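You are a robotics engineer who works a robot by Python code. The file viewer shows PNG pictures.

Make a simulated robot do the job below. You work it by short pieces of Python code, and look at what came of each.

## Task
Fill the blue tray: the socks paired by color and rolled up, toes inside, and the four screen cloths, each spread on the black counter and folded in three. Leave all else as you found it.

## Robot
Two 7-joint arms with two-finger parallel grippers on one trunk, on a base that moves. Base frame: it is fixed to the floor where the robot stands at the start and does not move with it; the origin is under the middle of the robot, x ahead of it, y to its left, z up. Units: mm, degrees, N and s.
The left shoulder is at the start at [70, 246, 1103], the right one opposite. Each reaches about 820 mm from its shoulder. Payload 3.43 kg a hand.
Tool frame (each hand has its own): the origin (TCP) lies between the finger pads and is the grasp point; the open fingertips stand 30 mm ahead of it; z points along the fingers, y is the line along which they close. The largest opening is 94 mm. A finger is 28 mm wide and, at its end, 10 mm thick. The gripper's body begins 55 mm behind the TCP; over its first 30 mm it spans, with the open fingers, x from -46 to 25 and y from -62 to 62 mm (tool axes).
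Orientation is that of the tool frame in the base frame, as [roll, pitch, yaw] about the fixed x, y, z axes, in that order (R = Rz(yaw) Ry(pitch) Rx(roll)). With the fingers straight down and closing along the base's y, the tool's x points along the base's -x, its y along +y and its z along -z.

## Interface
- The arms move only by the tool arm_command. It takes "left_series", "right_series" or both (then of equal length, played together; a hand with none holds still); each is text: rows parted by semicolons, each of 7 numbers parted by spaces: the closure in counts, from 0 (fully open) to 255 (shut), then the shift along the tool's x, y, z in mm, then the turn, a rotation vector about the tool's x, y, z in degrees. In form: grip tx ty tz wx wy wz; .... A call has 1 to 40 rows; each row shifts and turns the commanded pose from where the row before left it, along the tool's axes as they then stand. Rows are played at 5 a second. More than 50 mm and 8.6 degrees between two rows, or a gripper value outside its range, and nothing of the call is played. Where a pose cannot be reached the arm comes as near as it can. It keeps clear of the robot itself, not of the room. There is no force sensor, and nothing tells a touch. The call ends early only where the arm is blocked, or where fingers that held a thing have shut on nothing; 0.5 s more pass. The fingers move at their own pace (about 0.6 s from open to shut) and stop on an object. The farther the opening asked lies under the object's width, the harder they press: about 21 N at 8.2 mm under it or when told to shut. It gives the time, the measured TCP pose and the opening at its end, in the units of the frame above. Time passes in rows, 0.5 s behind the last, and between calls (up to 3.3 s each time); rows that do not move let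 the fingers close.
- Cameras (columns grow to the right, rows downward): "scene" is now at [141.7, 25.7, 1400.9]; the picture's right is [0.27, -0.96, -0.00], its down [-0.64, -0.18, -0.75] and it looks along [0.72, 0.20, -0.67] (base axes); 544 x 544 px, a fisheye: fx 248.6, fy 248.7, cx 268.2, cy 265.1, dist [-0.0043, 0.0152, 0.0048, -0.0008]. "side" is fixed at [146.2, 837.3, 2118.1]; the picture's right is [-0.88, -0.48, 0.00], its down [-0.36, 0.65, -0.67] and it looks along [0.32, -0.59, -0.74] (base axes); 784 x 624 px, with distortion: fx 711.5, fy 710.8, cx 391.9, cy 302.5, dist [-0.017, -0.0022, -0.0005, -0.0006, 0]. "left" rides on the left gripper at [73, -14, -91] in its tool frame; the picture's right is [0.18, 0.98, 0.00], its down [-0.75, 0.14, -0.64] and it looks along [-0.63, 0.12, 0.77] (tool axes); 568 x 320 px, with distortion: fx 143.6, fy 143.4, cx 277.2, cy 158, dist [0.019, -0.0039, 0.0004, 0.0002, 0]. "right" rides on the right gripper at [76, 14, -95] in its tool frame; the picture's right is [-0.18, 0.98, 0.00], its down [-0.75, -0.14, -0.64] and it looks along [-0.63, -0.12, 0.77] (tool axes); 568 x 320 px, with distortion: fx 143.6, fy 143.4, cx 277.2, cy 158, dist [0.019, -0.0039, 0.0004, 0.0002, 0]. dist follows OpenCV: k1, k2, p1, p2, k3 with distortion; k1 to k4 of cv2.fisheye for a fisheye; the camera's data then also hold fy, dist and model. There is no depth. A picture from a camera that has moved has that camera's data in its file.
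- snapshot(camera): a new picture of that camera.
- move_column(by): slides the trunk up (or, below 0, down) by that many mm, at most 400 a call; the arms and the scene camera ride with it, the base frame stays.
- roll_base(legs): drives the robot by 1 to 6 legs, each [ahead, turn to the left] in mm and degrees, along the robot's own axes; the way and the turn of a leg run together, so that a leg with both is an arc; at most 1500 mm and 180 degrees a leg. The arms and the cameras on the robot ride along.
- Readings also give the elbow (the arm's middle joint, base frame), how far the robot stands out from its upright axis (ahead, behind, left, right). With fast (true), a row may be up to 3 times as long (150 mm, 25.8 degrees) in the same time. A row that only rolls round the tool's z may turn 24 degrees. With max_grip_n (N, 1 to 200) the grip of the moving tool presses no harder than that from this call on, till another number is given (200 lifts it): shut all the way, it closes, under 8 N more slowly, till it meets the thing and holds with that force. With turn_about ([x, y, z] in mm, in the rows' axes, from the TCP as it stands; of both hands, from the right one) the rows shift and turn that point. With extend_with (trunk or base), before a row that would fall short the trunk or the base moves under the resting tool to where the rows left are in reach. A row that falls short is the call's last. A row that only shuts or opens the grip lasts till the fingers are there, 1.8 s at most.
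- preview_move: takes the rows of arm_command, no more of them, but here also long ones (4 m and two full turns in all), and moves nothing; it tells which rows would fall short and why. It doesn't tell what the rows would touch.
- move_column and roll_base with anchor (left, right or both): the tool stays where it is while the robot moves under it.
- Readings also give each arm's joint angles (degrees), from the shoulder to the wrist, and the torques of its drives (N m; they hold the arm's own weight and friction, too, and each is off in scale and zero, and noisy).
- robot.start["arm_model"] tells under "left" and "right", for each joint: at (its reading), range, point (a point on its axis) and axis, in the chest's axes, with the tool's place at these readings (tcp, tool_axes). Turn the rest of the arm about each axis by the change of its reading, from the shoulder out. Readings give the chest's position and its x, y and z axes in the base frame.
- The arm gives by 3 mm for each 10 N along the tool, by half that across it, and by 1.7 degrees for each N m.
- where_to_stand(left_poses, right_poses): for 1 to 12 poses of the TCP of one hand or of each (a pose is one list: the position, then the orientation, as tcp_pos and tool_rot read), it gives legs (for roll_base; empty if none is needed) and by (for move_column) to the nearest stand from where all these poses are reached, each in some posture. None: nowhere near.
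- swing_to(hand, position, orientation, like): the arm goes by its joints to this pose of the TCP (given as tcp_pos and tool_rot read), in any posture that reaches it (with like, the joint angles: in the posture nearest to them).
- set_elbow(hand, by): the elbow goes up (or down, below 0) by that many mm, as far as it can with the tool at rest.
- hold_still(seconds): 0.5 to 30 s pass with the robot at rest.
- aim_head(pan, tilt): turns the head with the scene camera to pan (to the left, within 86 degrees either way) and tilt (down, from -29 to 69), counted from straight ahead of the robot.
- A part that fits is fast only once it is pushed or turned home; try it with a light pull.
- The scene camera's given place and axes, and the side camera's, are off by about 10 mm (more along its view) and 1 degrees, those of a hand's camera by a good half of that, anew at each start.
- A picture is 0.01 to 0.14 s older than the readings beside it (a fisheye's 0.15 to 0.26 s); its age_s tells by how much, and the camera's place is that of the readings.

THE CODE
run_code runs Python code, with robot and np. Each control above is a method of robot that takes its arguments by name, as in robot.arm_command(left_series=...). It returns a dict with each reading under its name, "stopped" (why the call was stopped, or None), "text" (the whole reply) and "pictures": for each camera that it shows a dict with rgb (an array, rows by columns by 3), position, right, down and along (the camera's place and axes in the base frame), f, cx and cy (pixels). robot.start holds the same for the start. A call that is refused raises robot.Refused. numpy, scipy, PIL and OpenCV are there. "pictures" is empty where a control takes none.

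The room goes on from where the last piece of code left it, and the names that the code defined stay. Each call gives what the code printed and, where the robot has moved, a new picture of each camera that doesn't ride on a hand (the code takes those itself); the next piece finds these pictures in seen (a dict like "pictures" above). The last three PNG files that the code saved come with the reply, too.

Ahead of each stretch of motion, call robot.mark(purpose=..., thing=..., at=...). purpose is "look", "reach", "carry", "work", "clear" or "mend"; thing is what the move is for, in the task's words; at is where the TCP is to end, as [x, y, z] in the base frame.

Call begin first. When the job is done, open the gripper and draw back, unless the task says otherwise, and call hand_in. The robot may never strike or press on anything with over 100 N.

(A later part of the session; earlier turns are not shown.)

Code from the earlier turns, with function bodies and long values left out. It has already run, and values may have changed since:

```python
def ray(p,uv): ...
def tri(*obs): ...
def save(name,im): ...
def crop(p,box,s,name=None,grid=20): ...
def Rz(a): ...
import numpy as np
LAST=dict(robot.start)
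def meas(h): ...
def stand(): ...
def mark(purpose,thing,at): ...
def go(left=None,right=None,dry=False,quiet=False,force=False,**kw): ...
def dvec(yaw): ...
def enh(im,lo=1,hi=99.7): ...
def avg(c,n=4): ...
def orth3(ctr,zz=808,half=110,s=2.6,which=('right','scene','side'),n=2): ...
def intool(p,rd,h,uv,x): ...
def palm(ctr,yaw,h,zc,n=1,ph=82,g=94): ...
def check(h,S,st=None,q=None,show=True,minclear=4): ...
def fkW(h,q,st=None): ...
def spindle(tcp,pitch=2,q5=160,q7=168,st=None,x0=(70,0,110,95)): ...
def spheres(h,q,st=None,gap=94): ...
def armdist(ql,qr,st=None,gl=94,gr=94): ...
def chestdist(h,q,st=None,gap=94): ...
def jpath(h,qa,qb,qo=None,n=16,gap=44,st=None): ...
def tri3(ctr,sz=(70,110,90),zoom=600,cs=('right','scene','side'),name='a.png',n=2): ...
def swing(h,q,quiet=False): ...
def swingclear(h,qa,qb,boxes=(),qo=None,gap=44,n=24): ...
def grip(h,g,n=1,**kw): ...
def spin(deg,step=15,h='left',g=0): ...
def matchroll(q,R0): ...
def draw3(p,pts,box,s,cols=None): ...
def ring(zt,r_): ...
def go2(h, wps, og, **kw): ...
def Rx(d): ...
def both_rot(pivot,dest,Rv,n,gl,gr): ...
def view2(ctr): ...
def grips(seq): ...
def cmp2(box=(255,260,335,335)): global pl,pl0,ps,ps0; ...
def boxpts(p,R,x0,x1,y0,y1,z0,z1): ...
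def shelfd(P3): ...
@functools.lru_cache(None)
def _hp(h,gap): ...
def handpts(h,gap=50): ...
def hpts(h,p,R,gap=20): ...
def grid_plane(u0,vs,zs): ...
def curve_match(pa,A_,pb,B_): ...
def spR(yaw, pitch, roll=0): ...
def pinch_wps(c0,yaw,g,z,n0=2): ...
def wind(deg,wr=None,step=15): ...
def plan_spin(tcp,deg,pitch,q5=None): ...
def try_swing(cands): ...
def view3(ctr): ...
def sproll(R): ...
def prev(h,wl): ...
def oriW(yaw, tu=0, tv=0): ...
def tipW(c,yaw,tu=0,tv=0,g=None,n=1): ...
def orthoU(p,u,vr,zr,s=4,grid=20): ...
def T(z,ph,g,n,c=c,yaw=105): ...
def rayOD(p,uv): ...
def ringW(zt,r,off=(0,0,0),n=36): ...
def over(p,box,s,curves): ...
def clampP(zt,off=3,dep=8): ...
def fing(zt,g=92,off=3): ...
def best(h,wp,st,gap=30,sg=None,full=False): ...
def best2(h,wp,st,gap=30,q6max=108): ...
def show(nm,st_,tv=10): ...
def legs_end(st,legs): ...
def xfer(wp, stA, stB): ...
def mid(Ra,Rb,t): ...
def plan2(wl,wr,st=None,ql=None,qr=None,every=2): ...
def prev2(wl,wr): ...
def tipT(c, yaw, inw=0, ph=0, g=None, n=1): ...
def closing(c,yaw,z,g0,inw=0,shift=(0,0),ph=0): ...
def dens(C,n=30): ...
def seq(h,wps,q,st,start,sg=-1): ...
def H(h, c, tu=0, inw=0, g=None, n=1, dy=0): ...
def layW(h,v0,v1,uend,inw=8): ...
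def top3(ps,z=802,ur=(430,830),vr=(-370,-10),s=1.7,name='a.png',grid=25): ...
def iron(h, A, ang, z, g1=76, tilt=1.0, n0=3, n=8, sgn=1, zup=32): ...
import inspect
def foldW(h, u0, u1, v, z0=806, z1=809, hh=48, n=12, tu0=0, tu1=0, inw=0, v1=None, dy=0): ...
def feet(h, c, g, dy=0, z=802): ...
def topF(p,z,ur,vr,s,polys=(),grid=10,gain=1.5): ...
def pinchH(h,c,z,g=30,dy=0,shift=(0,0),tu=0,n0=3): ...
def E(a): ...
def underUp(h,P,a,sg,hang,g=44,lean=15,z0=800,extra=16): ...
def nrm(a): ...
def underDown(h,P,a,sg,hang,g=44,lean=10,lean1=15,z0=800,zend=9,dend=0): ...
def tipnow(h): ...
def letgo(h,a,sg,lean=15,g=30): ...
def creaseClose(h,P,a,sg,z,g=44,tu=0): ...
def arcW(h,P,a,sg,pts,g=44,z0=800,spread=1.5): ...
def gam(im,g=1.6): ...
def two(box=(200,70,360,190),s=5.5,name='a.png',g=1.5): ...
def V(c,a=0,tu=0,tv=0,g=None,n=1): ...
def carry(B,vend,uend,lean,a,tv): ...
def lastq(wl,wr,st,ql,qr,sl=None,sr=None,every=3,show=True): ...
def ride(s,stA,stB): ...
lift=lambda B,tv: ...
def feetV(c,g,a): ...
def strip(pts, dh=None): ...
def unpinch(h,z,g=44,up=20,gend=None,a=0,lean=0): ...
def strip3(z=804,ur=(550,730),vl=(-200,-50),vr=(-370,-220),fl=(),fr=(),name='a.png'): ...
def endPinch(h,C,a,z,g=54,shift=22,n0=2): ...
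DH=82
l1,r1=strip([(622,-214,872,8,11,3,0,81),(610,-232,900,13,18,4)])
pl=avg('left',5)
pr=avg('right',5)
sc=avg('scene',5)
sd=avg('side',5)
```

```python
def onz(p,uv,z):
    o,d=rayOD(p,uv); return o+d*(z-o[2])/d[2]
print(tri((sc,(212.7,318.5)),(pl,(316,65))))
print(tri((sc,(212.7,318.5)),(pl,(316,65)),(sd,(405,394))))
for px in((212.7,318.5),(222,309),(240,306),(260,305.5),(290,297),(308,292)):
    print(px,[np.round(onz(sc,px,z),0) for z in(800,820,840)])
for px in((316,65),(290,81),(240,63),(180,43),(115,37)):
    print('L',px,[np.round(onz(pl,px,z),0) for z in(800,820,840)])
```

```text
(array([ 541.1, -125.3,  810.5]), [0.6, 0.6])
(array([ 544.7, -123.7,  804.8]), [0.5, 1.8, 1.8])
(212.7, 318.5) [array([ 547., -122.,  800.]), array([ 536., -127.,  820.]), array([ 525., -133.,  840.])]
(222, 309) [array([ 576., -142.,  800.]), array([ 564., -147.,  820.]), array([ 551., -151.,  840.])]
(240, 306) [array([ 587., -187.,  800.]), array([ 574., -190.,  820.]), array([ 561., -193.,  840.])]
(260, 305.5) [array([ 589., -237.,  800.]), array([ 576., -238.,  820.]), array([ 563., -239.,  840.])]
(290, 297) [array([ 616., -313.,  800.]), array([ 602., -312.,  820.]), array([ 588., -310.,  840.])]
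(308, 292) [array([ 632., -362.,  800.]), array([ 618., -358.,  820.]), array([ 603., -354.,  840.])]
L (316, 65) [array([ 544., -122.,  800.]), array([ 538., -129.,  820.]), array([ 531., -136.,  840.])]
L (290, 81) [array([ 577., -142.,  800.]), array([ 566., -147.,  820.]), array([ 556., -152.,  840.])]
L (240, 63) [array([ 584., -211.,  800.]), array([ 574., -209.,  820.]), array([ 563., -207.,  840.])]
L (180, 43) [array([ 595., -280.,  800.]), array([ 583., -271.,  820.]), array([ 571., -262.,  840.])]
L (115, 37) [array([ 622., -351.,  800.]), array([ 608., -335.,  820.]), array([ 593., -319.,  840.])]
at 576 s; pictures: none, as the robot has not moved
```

```python
st=stand(); qL=np.array(LAST['left_joint angles']); qR=np.array(LAST['right_joint angles'])
l1,r1=strip([(672,-192,900,2,24,6),(664,-190,886,0,20,2),(640,-190,864,0,13,3),(612,-190,836,0,6,3),(590,-190,810,0,0,3),(588,-190,803.5,0,0,2)])
_=lastq(l1,r1,st,qL,qR,every=1)
```

```text
0 [ 592. -149.  928.] (array([155,  12,  33, 116, -39, -51,  86]), ('rimF', 48)) | [ 625. -309.  928.] (array([131,  23,  56, 105, -55, -69,  80]), ('rimF', 27)) 48
1 [ 607. -140.  928.] (array([154,  13,  32, 114, -41, -50,  83]), ('rimF', 41)) | [ 634. -302.  928.] (array([131,  21,  55, 103, -55, -68,  82]), ('rimF', 26)) 47
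2 [ 624. -131.  928.] (array([151,  15,  31, 112, -44, -50,  80]), ('rimF', 34)) | [ 644. -293.  928.] (array([130,  19,  56, 100, -56, -68,  84]), ('rimF', 24)) 47
3 [ 640. -122.  928.] (array([150,  16,  30, 110, -45, -49,  77]), ('rimF', 28)) | [ 653. -285.  928.] (array([129,  17,  56,  98, -56, -69,  86]), ('rimF', 23)) 47
4 [ 652. -115.  928.] (array([149,  18,  30, 108, -48, -49,  74]), ('rimF', 26)) | [ 660. -278.  928.] (array([129,  15,  56,  96, -57, -68,  88]), ('rimF', 24)) 48
5 [ 657. -110.  927.] (array([148,  18,  30, 109, -50, -47,  73]), ('rimF', 27)) | [ 663. -274.  927.] (array([129,  13,  55,  95, -57, -67,  91]), ('rimF', 25)) 48
6 [ 656. -109.  922.] (array([147,  20,  31, 108, -48, -49,  70]), ('rimF', 28)) | [ 660. -273.  922.] (array([128,  12,  55,  94, -55, -69,  91]), ('rimF', 27)) 48
7 [ 654. -108.  914.] (array([146,  20,  30, 107, -46, -50,  67]), ('rimF', 33)) | [ 654. -272.  914.] (array([128,  12,  55,  94, -53, -69,  91]), ('rimF', 33)) 48
8 [ 649. -108.  908.] (array([145,  20,  31, 106, -43, -51,  66]), ('rimF', 36)) | [ 648. -272.  908.] (array([127,  12,  55,  94, -51, -70,  90]), ('rimF', 36)) 48
9 [ 641. -108.  901.] (array([144,  21,  31, 107, -42, -53,  66]), ('rimF', 41)) | [ 641. -272.  901.] (array([126,  12,  56,  94, -49, -71,  90]), ('rimF', 41)) 48
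10 [ 633. -108.  893.] (array([143,  21,  32, 107, -41, -55,  66]), ('rimF', 46)) | [ 633. -272.  893.] (array([125,  13,  56,  94, -48, -73,  90]), ('rimF', 46)) 48
11 [ 625. -108.  885.] (array([141,  22,  32, 107, -40, -56,  66]), ('rimF', 53)) | [ 625. -272.  885.] (array([123,  13,  57,  94, -47, -74,  90]), ('rimF', 53)) 48
12 [ 617. -108.  875.] (array([140,  22,  33, 107, -39, -58,  66]), ('rimF', 58)) | [ 617. -272.  875.] (array([122,  13,  57,  95, -46, -75,  90]), ('rimF', 59)) 48
13 [ 609. -108.  866.] (array([139,  23,  33, 108, -38, -59,  66]), ('rimF', 63)) | [ 609. -272.  866.] (array([121,  13,  57,  95, -45, -75,  90]), ('rimF', 63)) 48
14 [ 601. -108.  856.] (array([137,  23,  33, 108, -38, -60,  66]), ('rimF', 69)) | [ 601. -272.  856.] (array([119,  14,  58,  95, -44, -76,  90]), ('trayL', 58)) 48
15 [ 594. -108.  847.] (array([136,  23,  34, 108, -37, -60,  67]), ('rimF', 75)) | [ 594. -272.  847.] (array([118,  14,  58,  95, -43, -76,  90]), ('trayL', 50)) 48
16 [ 590. -108.  840.] (array([135,  23,  34, 107, -36, -62,  66]), ('rimF', 76)) | [ 590. -272.  840.] (array([117,  13,  58,  94, -42, -77,  89]), ('trayL', 45)) 48
17 [ 589. -108.  836.] (array([135,  23,  33, 108, -36, -61,  66]), ('rimF', 78)) | [ 589. -272.  836.] (array([117,  13,  57,  95, -42, -76,  89]), ('trayL', 42)) 48
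18 [ 588. -108.  834.] (array([134,  23,  33, 108, -36, -60,  66]), ('rimF', 80)) | [ 588. -272.  834.] (array([116,  13,  57,  95, -42, -75,  89]), ('trayL', 40)) 48
at 576 s; pictures: none, as the robot has not moved
```

```python
mark('mend','folded purple screen cloth, tuck the bottom flap under again',(588,-190,834))
go(left=l1[:3],right=r1[:3])
pl=avg('left',4); pr=avg('right',4); sc=avg('scene',4); sd=avg('side',4)
save('a.png',np.vstack([gam(enh(crop(pl,(20,20,360,190),4.5),.5,99),1.3),gam(enh(crop(pr,(210,20,550,190),4.5),.5,99),1.3)]))
save('b.png',np.hstack([gam(enh(crop(sc,(180,240,310,320),9),.5,99.5),1.2),gam(enh(crop(sd,(330,345,400,425),9),.5,99.5),1.4)]))
```

```text
t 579.0 stand [ 1.1340e+02 -2.6100e+02  4.0000e-01  1.0454e+03]
left [ 632.9 -107.6  892.7] ypr [ 0.3 12.9  0. ] gap 11.6 dcmd [-0.3  0.4 -0.5] q [143.  21.  32. 107. -41. -55.  66.] ('rimF', 47, array([ 368.,   77., 1250.]))
right [ 634.2 -273.   892.7] ypr [-0.2 12.9 -0.1] gap 10.0 dcmd [ 0.9 -1.  -0.5] q [125.  12.  55.  94. -47. -72.  90.] ('rimF', 46, array([ 431., -542., 1198.]))
at 579 s; pictures: scene, side, a.png, b.png
```

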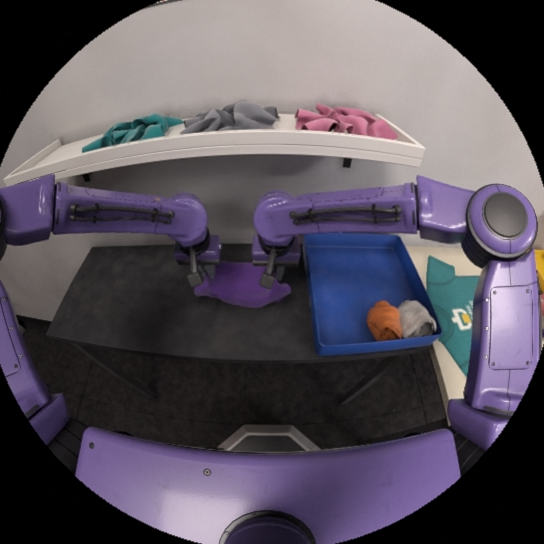

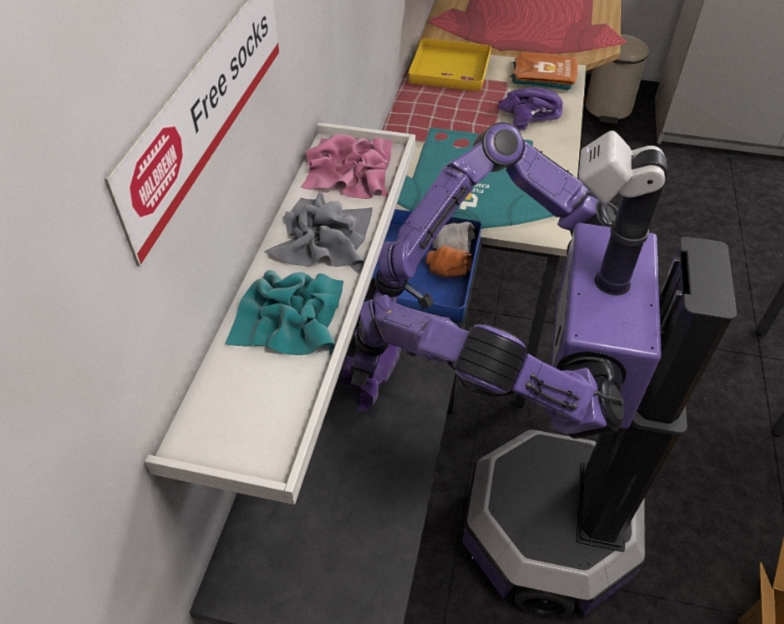

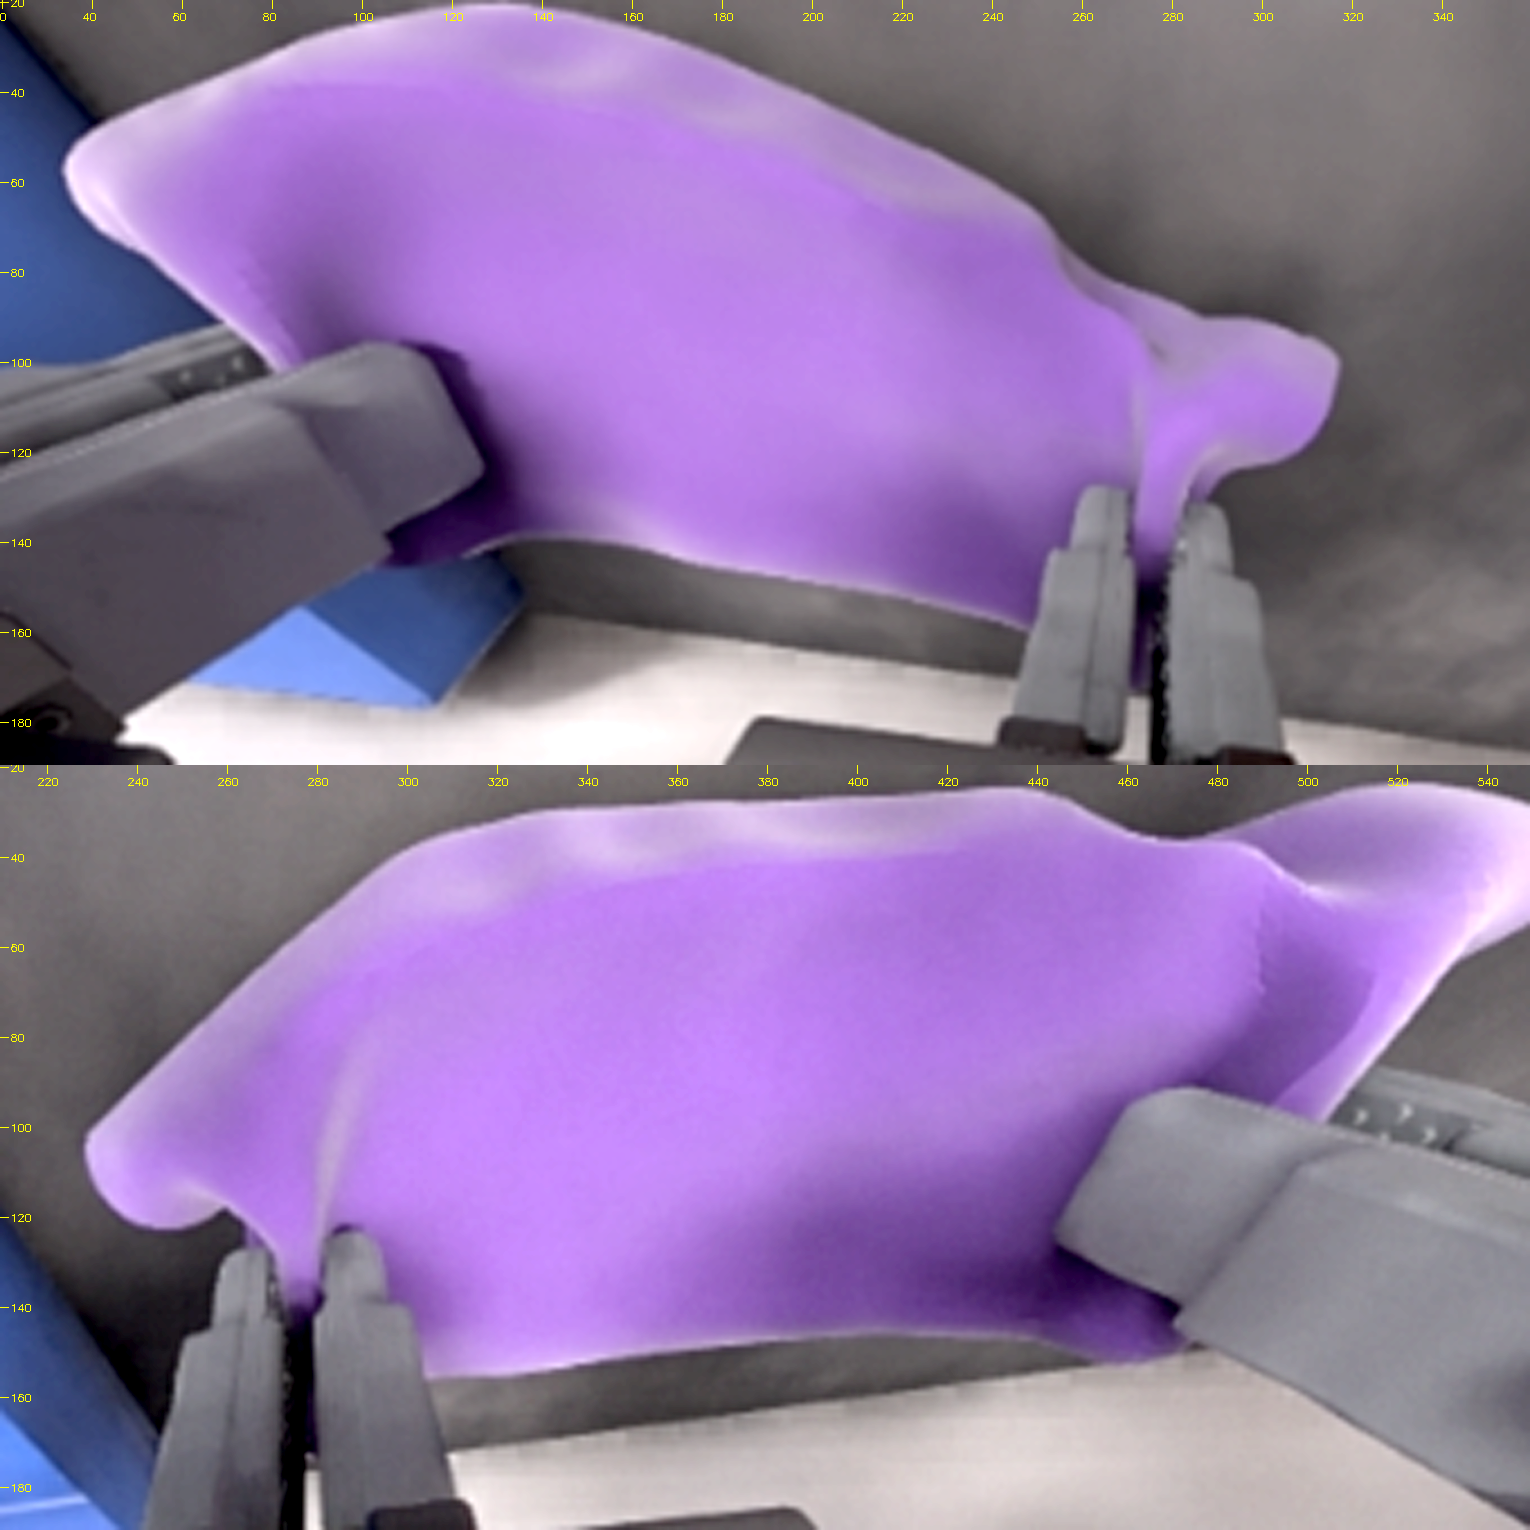

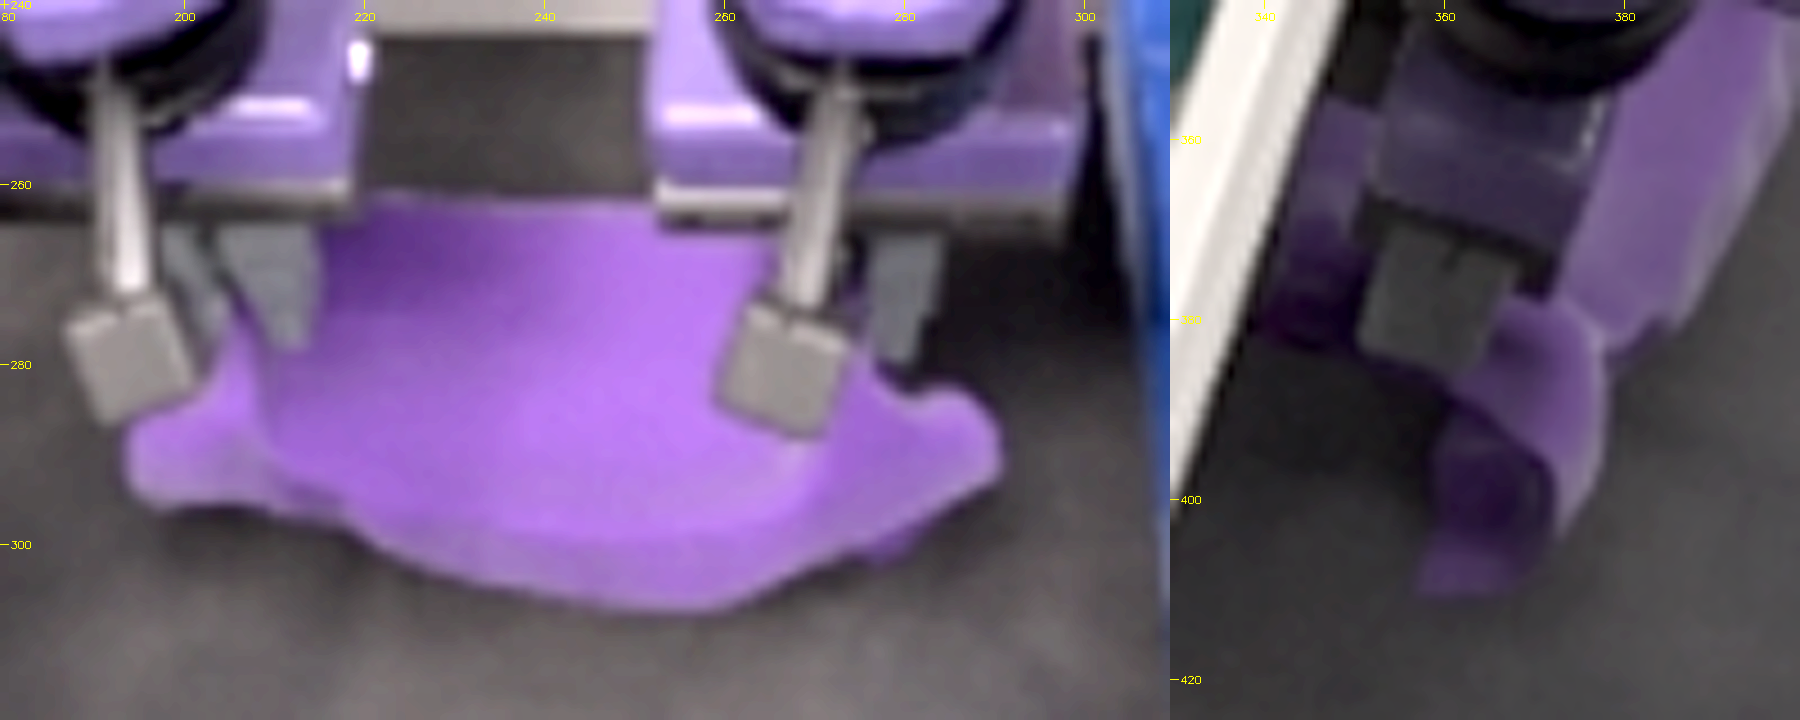

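```python
l2,r2=strip([(610,-190,843,0,7,3),(582,-190,824,0,2,3),(566,-190,810,0,0,2),(565,-190,803.5,0,0,2)])
go(left=l2,right=r2)
pl=avg('left',4); pr=avg('right',4); sc=avg('scene',4); sd=avg('side',4)
save('a.png',np.vstack([gam(enh(crop(pl,(20,20,360,190),4.5),.5,99),1.3),gam(enh(crop(pr,(210,20,550,190),4.5),.5,99),1.3)]))
save('b.png',np.hstack([gam(enh(crop(sc,(180,260,310,340),9),.5,99.5),1.2),gam(enh(crop(sd,(355,345,425,425),9),.5,99.5),1.4)]))
```

```text
t 581.5 stand [ 1.131e+02 -2.612e+02  4.000e-01  1.045e+03]
left [ 563.7 -108.5  833.8] ypr [ 0.4 -0.2 -0.1] gap 11.6 dcmd [-1.3 -0.5  0.3] q [138.  23.  31. 113. -37. -57.  67.] ('top', 86, array([ 383.,   84., 1231.]))
right [ 565.3 -273.1  834. ] ypr [-0.1 -0.  -0.2] gap 10.0 dcmd [ 0.3 -1.1  0.5] q [121.  12.  54. 100. -42. -71.  90.] ('trayL', 40, array([ 441., -544., 1177.]))
at 581 s; pictures: scene, side, a.png, b.png
```

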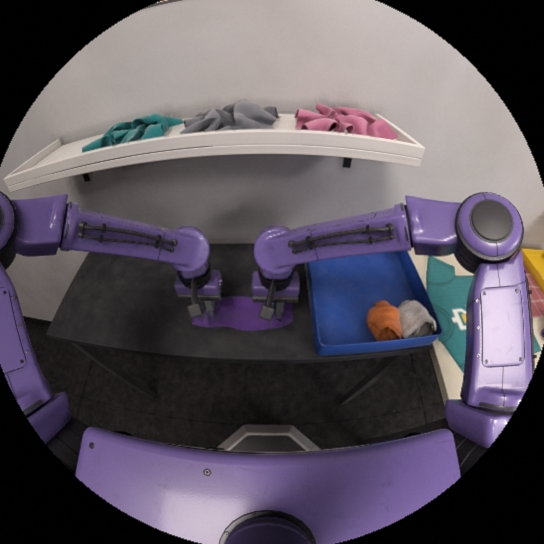

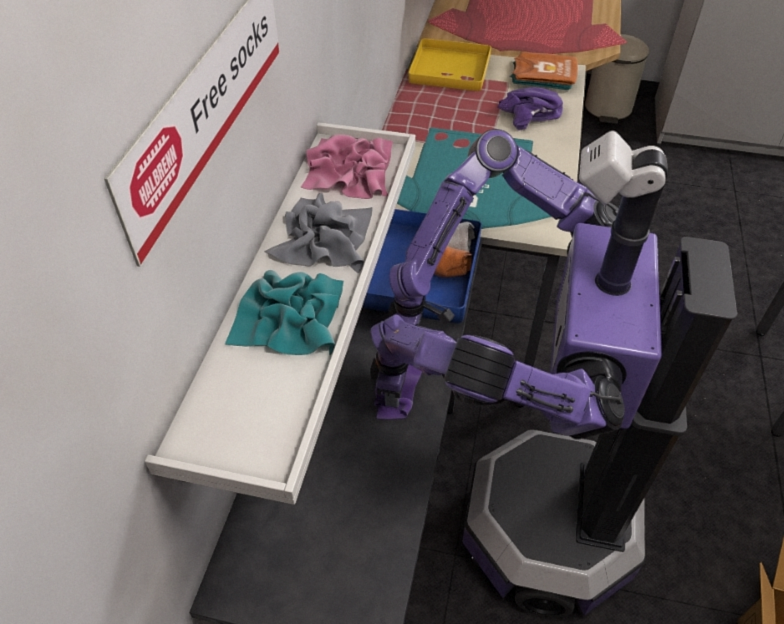

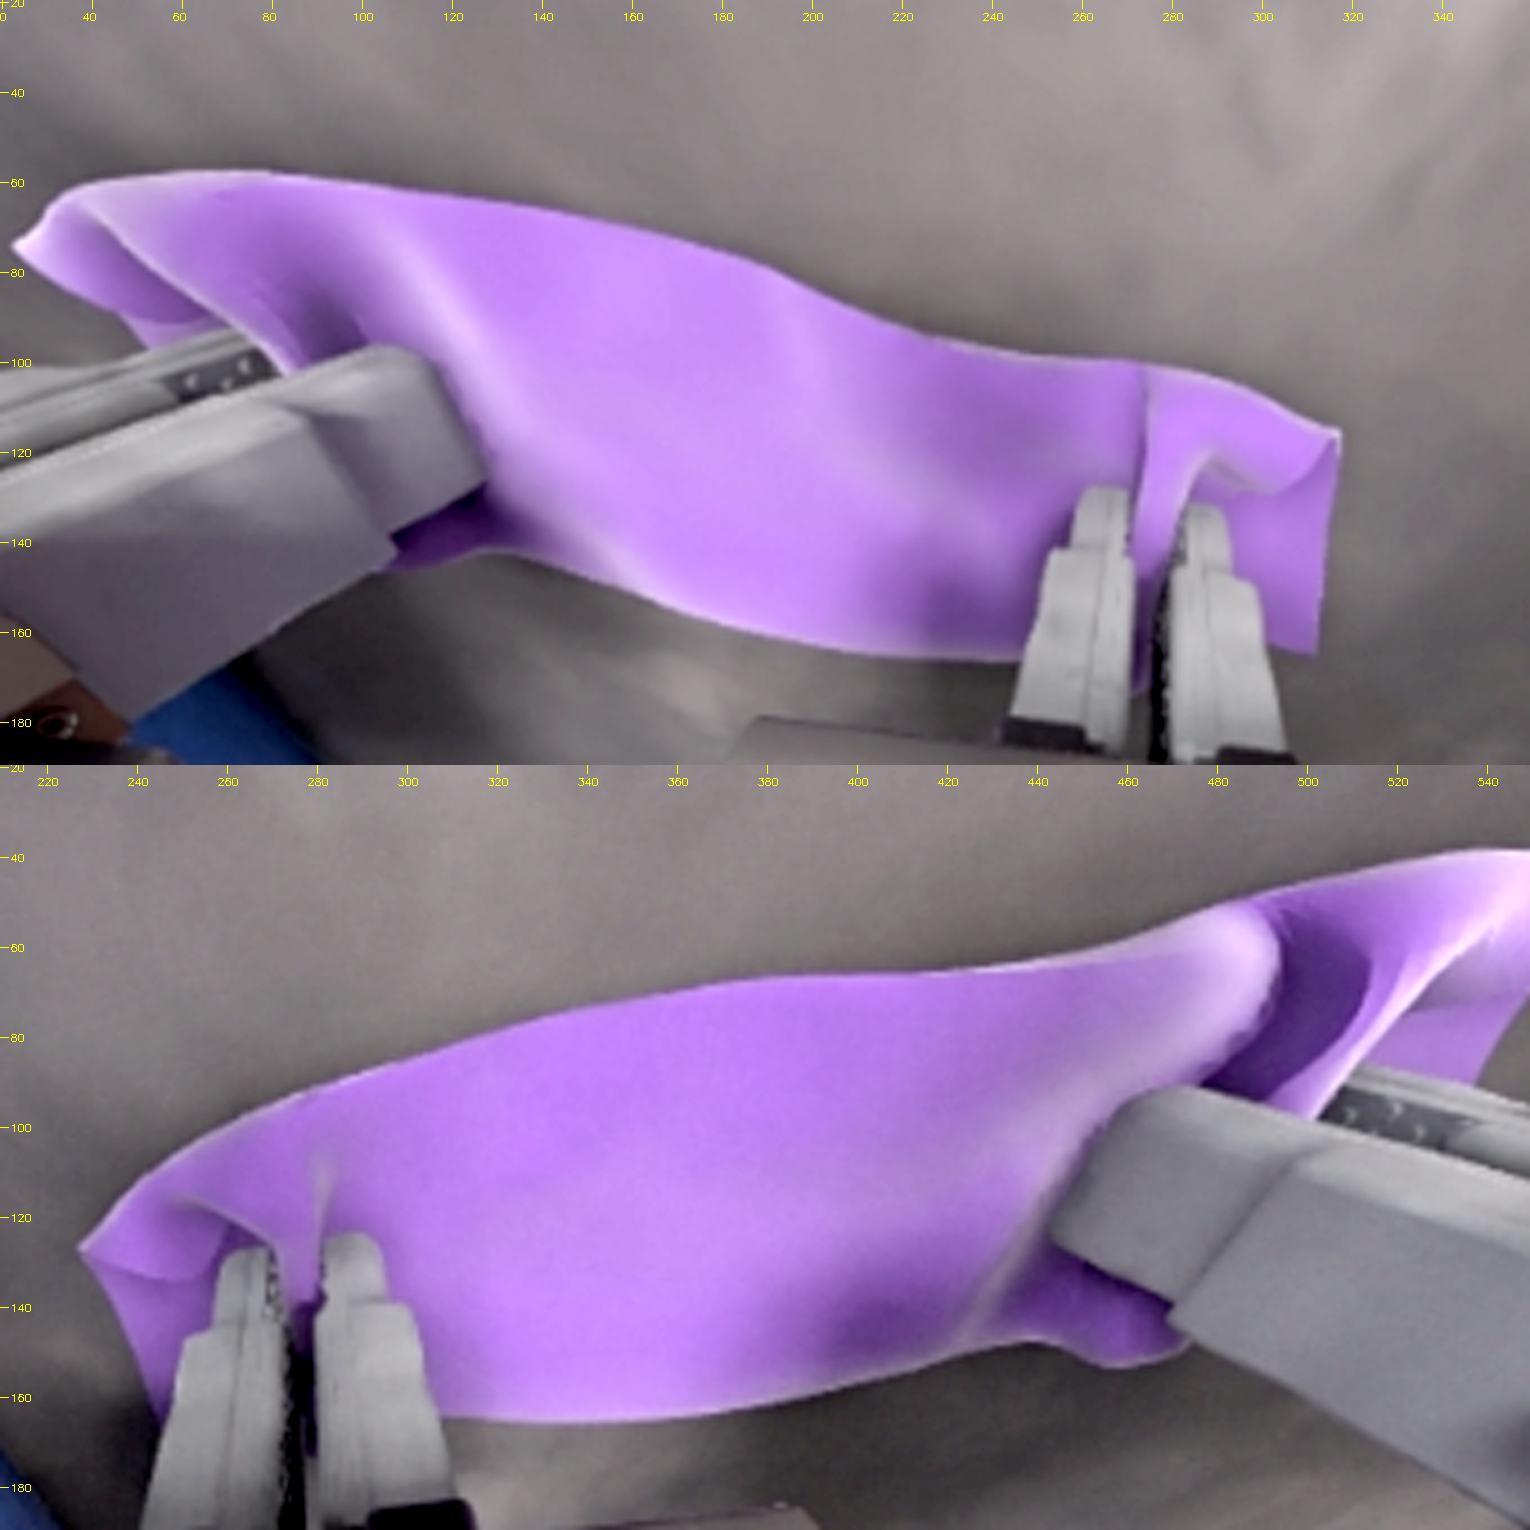

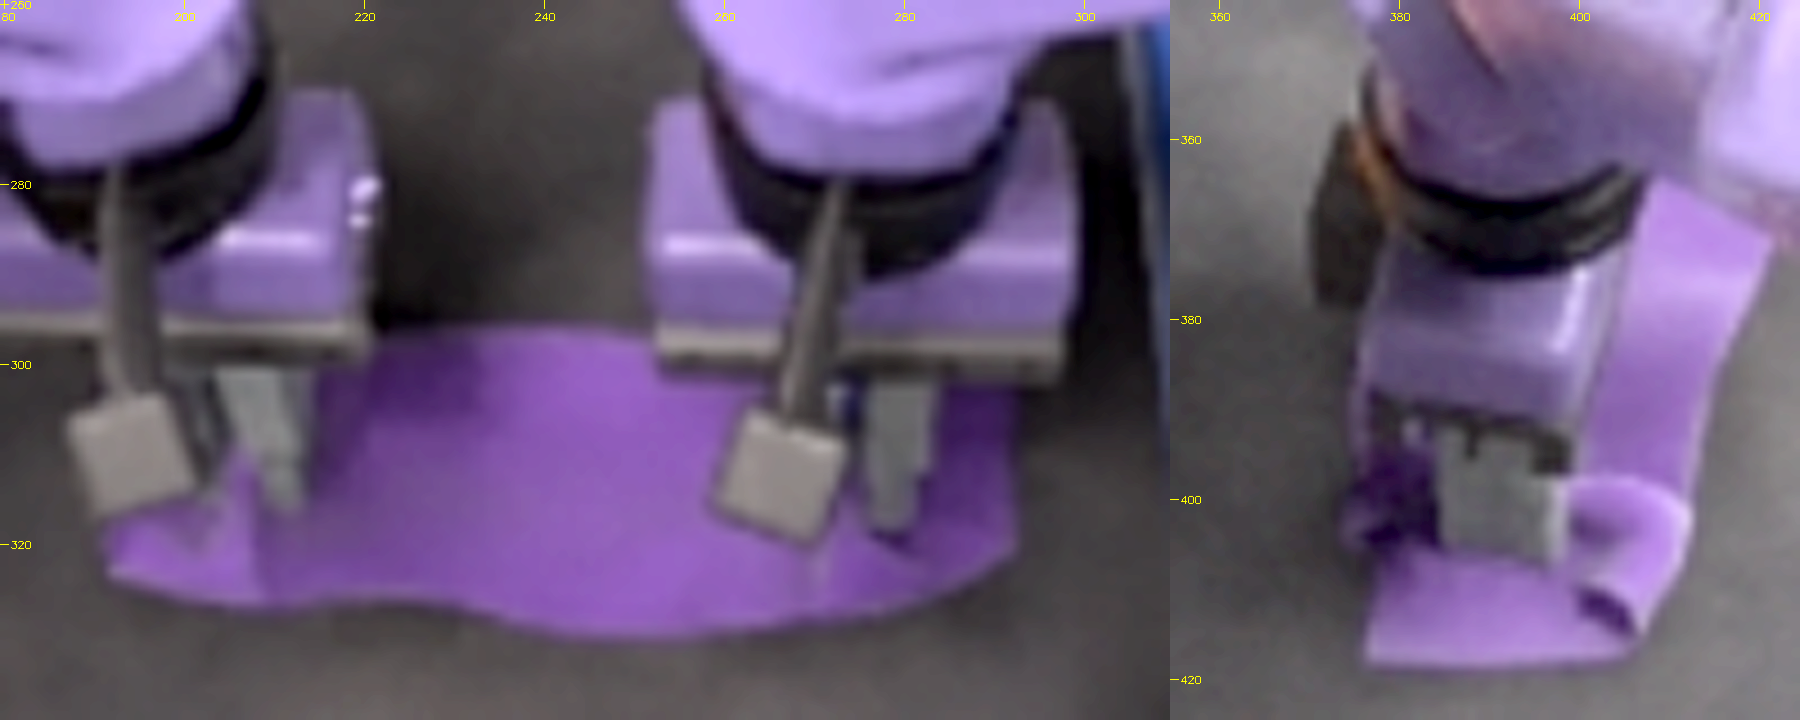

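```python
def unpinch(h,z,g=54,g0=10,a=0,lean=0):
    t=tipnow(h); d=nrm(a)*(1 if h=='left' else -1); s=(g-g0)/2
    return [V((*(t[:2]+d*4),z),a,lean,0,g0+8,2),V((*(t[:2]+d*(s-1)),z),a,lean,0,g,7),V((*(t[:2]+d*s),z+3),a,lean,0,g,2)]
wl=unpinch('left',803.3,56)+[V((560,-88,818),0,0,0,54,2),V((538,-92,828),0,0,0,54,3)]
wr=unpinch('right',803.3,56)+[V((560,-292,818),0,0,0,54,2),V((538,-288,828),0,0,0,54,3)]
go(left=wl,right=wr)
pl=avg('left',4); pr=avg('right',4); sc=avg('scene',4)
strip3(804,(480,660),(-190,-40),(-350,-200),feetV((538,-92),54,0),feetV((538,-288),54,0)); two((150,50,410,220),3.4,'b.png')
```

```text
t 585.1 stand [ 1.133e+02 -2.608e+02  4.000e-01  1.045e+03]
left [536.8 -91.9 857.7] ypr [ 0.4 -0.1 -0.2] gap 52.4 dcmd [-1.2  0.1 -0.3] q [145.  27.  30. 120. -36. -59.  68.] ('rimF', 93, array([ 352.,  106., 1248.]))
right [ 538.7 -288.2  857.4] ypr [-0.2  0.  -0. ] gap 52.9 dcmd [ 0.7 -0.2 -0.6] q [126.  17.  54. 108. -40. -71.  92.] ('trayL', 28, array([ 424., -565., 1200.]))
at 585 s; pictures: scene, side, a.png, b.png
```

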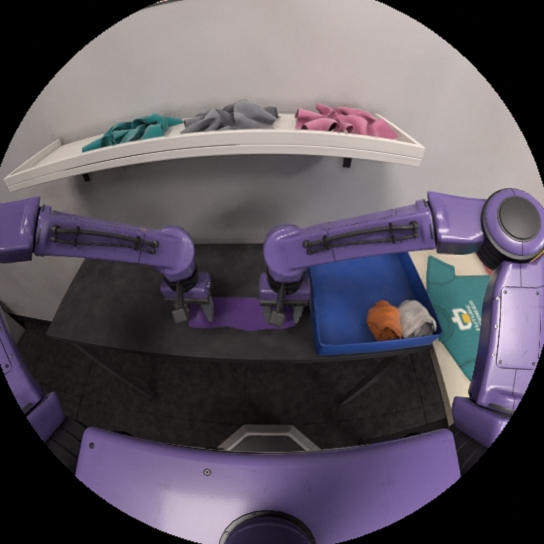

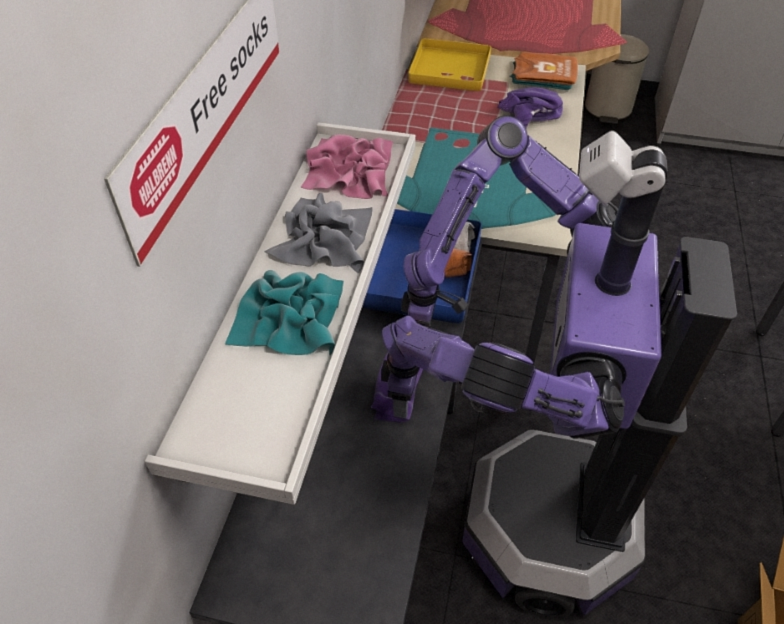

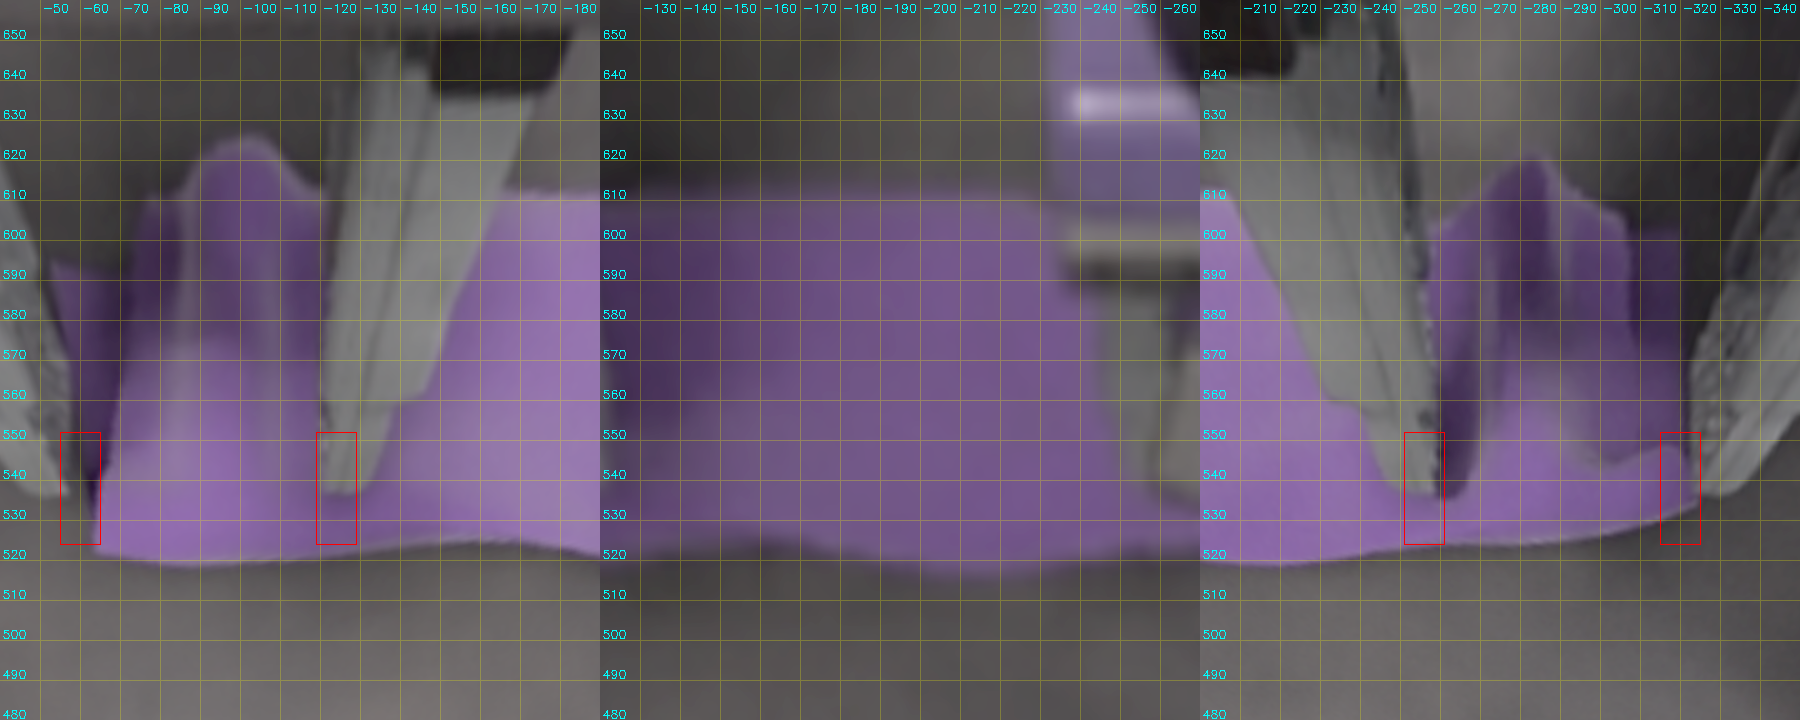

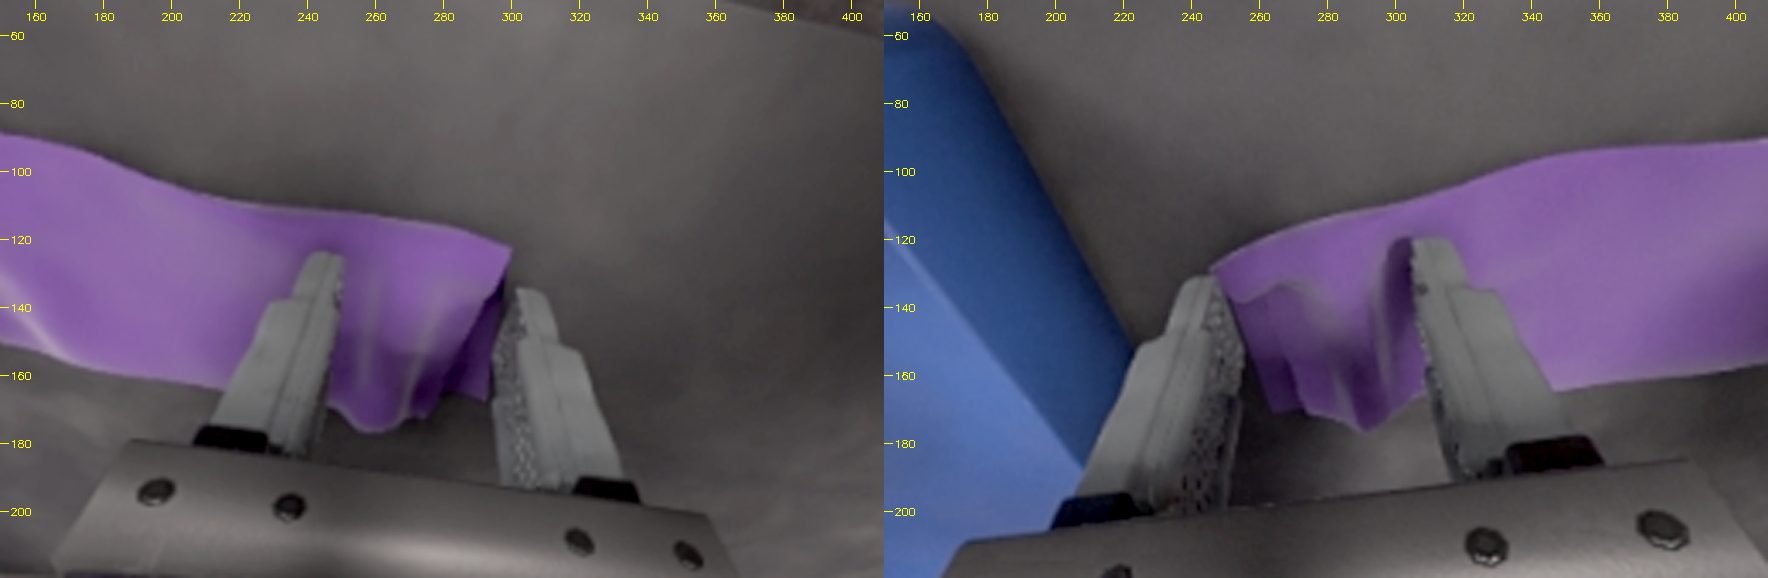

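```python
def endPinch(h,C,a,z,g=52,shift=20,n0=3,t0=2.,t1=3.5):
    C=np.array(C,float); s=(-1 if h=='left' else 1); d=nrm(a)*s*shift
    return [V((*C,z+12),a,0,s*t0,g,n0),V((*C,z),a,0,s*t0,g,3),V((*C,z),a,0,s*t0,g,1),V((*(C+d*(g-18)/(g-8)),z),a,0,s*t1,18,9),V((*(C+d),z),a,0,s*t1,0,1),V((*(C+d),z+.5),a,0,s*t1,0,3)]
CLp=np.array([568,-96.5]); CRp=np.array([567,-284.])
wl=[V((560,-95,829),0,0,-1,54,2)]+endPinch('left',CLp,2,799.5,n0=2); wr=[V((560,-285,829),0,0,1,54,2)]+endPinch('right',CRp,0,800.2,n0=2)
mark('mend','folded purple screen cloth, grip both ends anew',(568,-190,830))
go(left=wl,right=wr)
pl=avg('left',4); pr=avg('right',4); sc=avg('scene',4); sd=avg('side',4)
two((170,50,390,200),4,'a.png')
save('b.png',np.hstack([gam(enh(crop(sc,(180,260,310,340),9),.5,99.5),1.2),gam(enh(crop(sd,(355,345,425,425),9),.5,99.5),1.4)]))
```

```text
t 589.4 stand [ 1.1230e+02 -2.6110e+02  4.0000e-01  1.0439e+03]
left [ 567.5 -114.8  832.7] ypr [ 2.  -0.1 -3.5] gap 8.4 dcmd [-1.2 -0.1  2.8] q [137.  24.  32. 113. -36. -55.  66.] ('top', 83, array([ 383.,   91., 1225.]))
right [ 566.8 -266.8  832.3] ypr [-0.1  0.2  3.4] gap 5.7 dcmd [-0.2 -0.9  1.7] q [119.  14.  55. 100. -43. -68.  89.] ('trayL', 37, array([ 442., -553., 1170.]))
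at 589 s; pictures: scene, side, a.png, b.png
```

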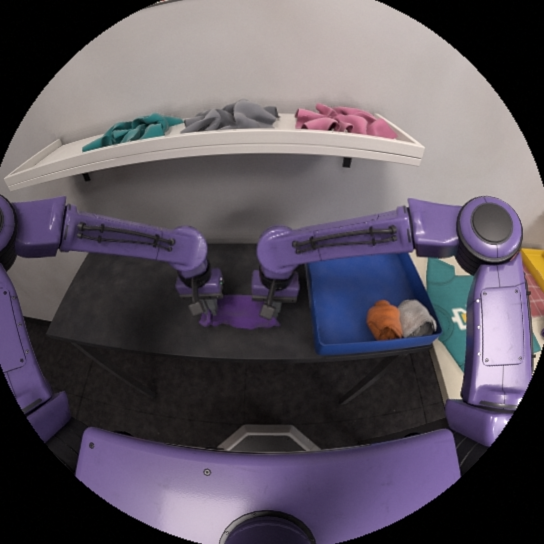

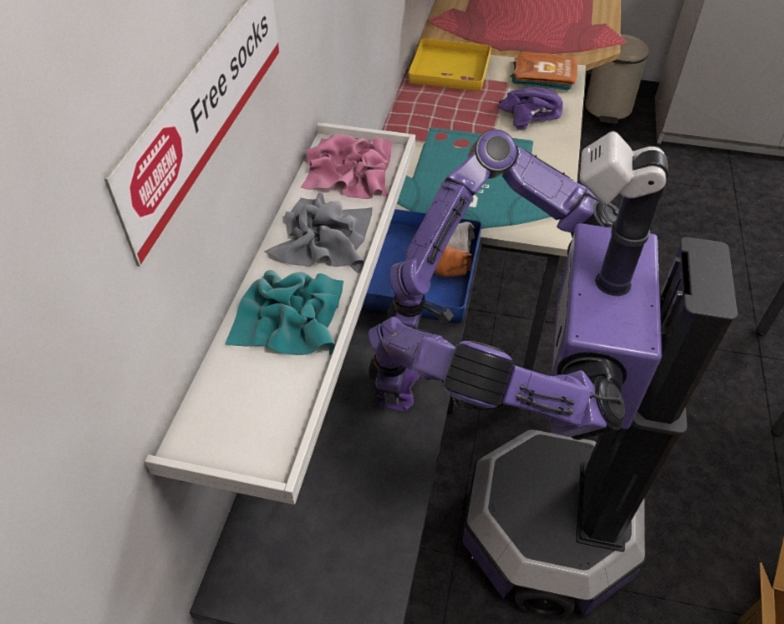

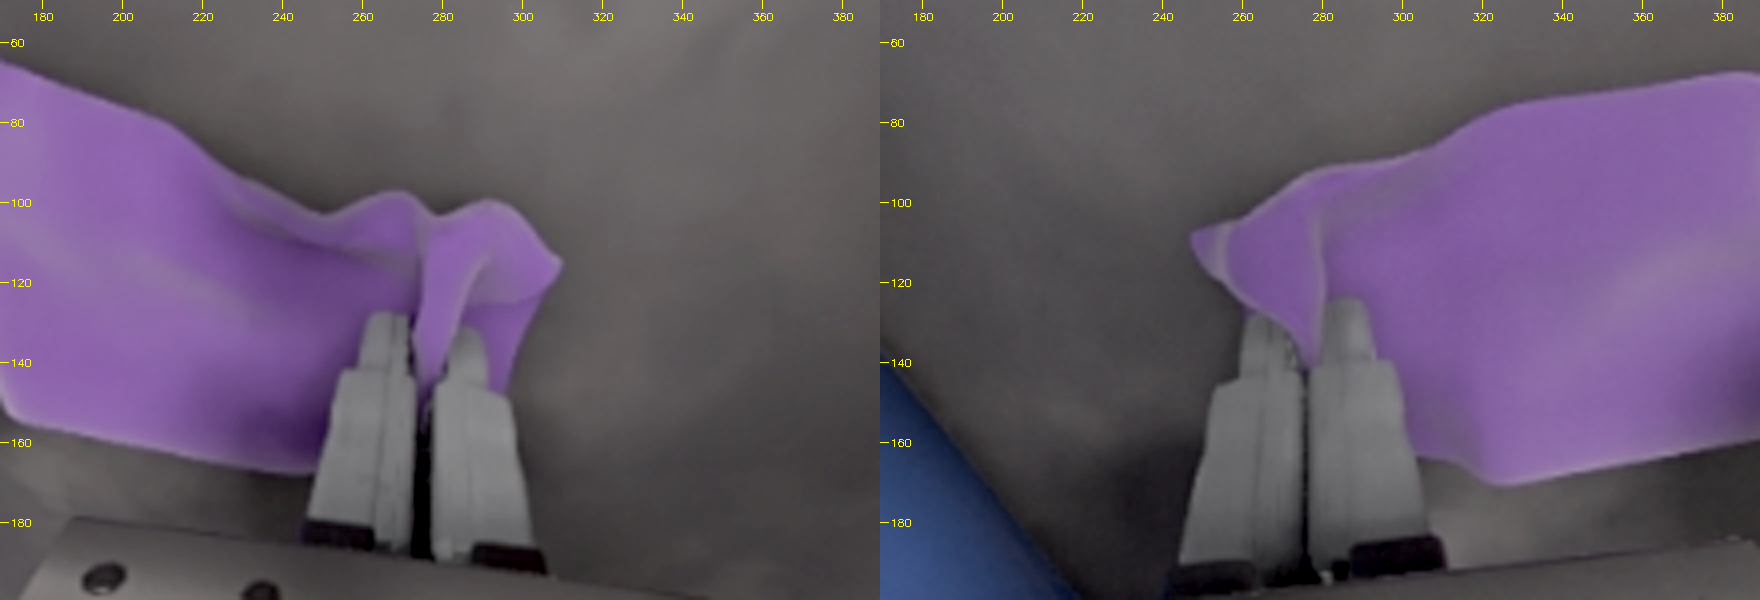

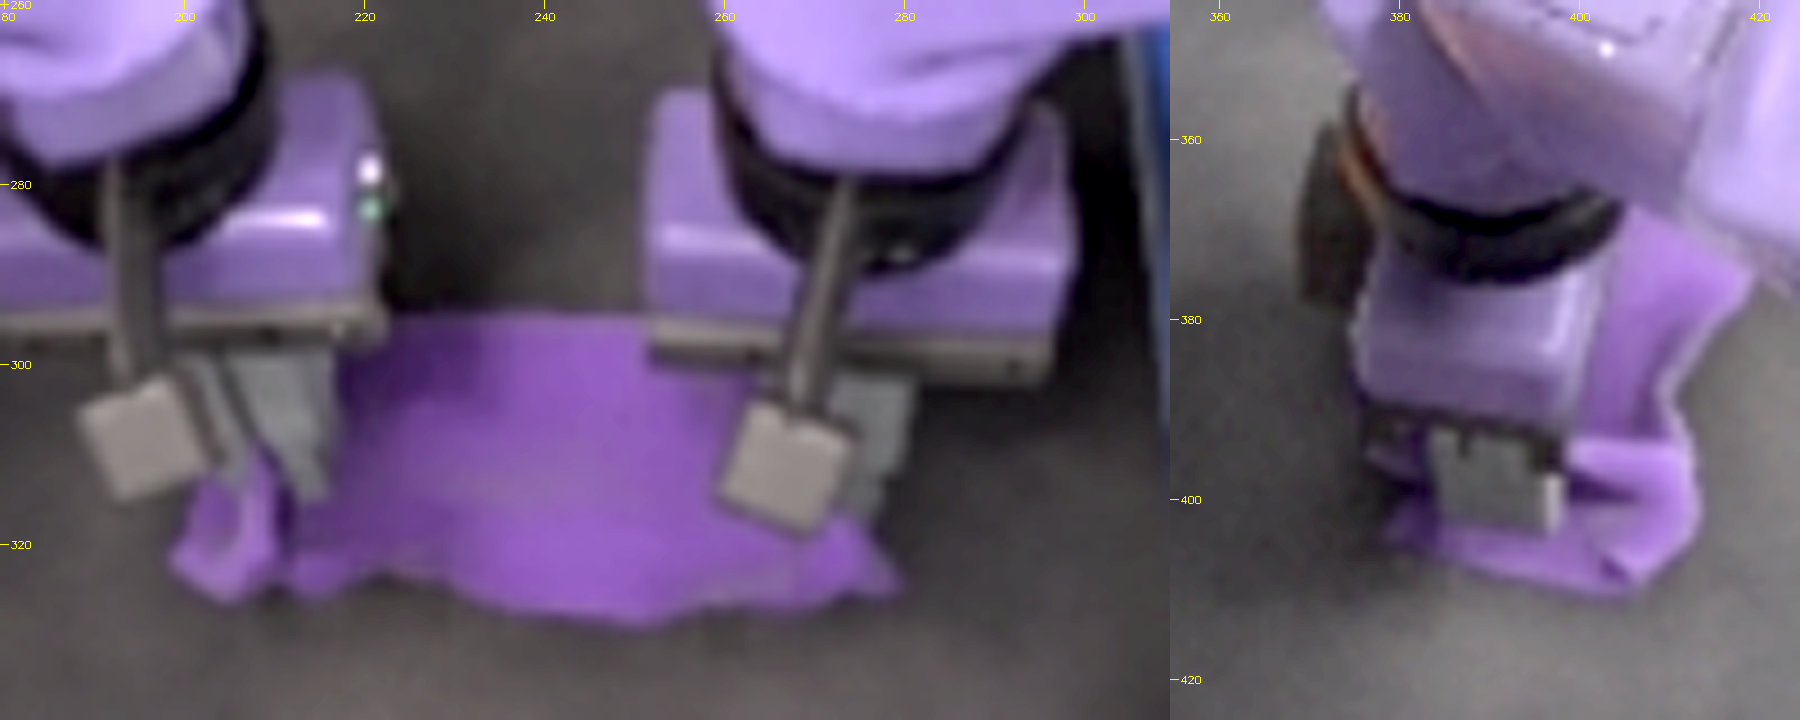

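```python
def strip(pts,dh=None,tv=3.5):
    L=[];R_=[]
    for p in pts:
        u,v,z,a,t,n=p[:6]; g=p[6] if len(p)>6 else 0; d=p[7] if len(p)>7 else (dh or DH); c=np.array([u,v]); k=nrm(a)*d
        for lst,s in((L,1),(R_,-1)):
            R=Rz(a)@oriW(0,t,-s*tv); lst.append((n,np.array([*(c+s*k),z])-30*R[:,2],R,g))
    return L,R_
DH=78
l1,r1=strip([(568,-190,808,1,0,3,0,75),(580,-200,850,5,6,4,0,77),(606,-228,898,12,16,5)])
mark('carry','folded purple screen cloth',(746,-518,841))
go(left=l1,right=r1)
pl=avg('left',3); pr=avg('right',3); sc=avg('scene',3); sd=avg('side',3)
save('a.png',np.vstack([gam(enh(crop(pl,(0,30,340,190),4.5),.5,99),1.3),gam(enh(crop(pr,(220,30,560,190),4.5),.5,99),1.3)]))
save('b.png',np.hstack([gam(enh(crop(sc,(195,245,325,325),9),.5,99.5),1.2),gam(enh(crop(sd,(345,320,415,400),9),.5,99.5),1.4)]))
```

```text
t 592.4 stand [ 1.1370e+02 -2.6080e+02  4.0000e-01  1.0445e+03]
left [ 581.4 -151.4  926.2] ypr [12.2 15.5 -3.5] gap 5.7 dcmd [ 0.1  0.3 -0.6] q [155.  15.  33. 117. -36. -50.  85.] ('rimF', 49, array([ 326.,   45., 1291.]))
right [ 615.  -308.6  926.4] ypr [11.7 16.   3.3] gap 5.7 dcmd [ 0.5 -0.9 -0.4] q [129.  26.  58. 106. -52. -70.  79.] ('rimF', 26, array([ 407., -610., 1202.]))
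at 592 s; pictures: scene, side, a.png, b.png
```

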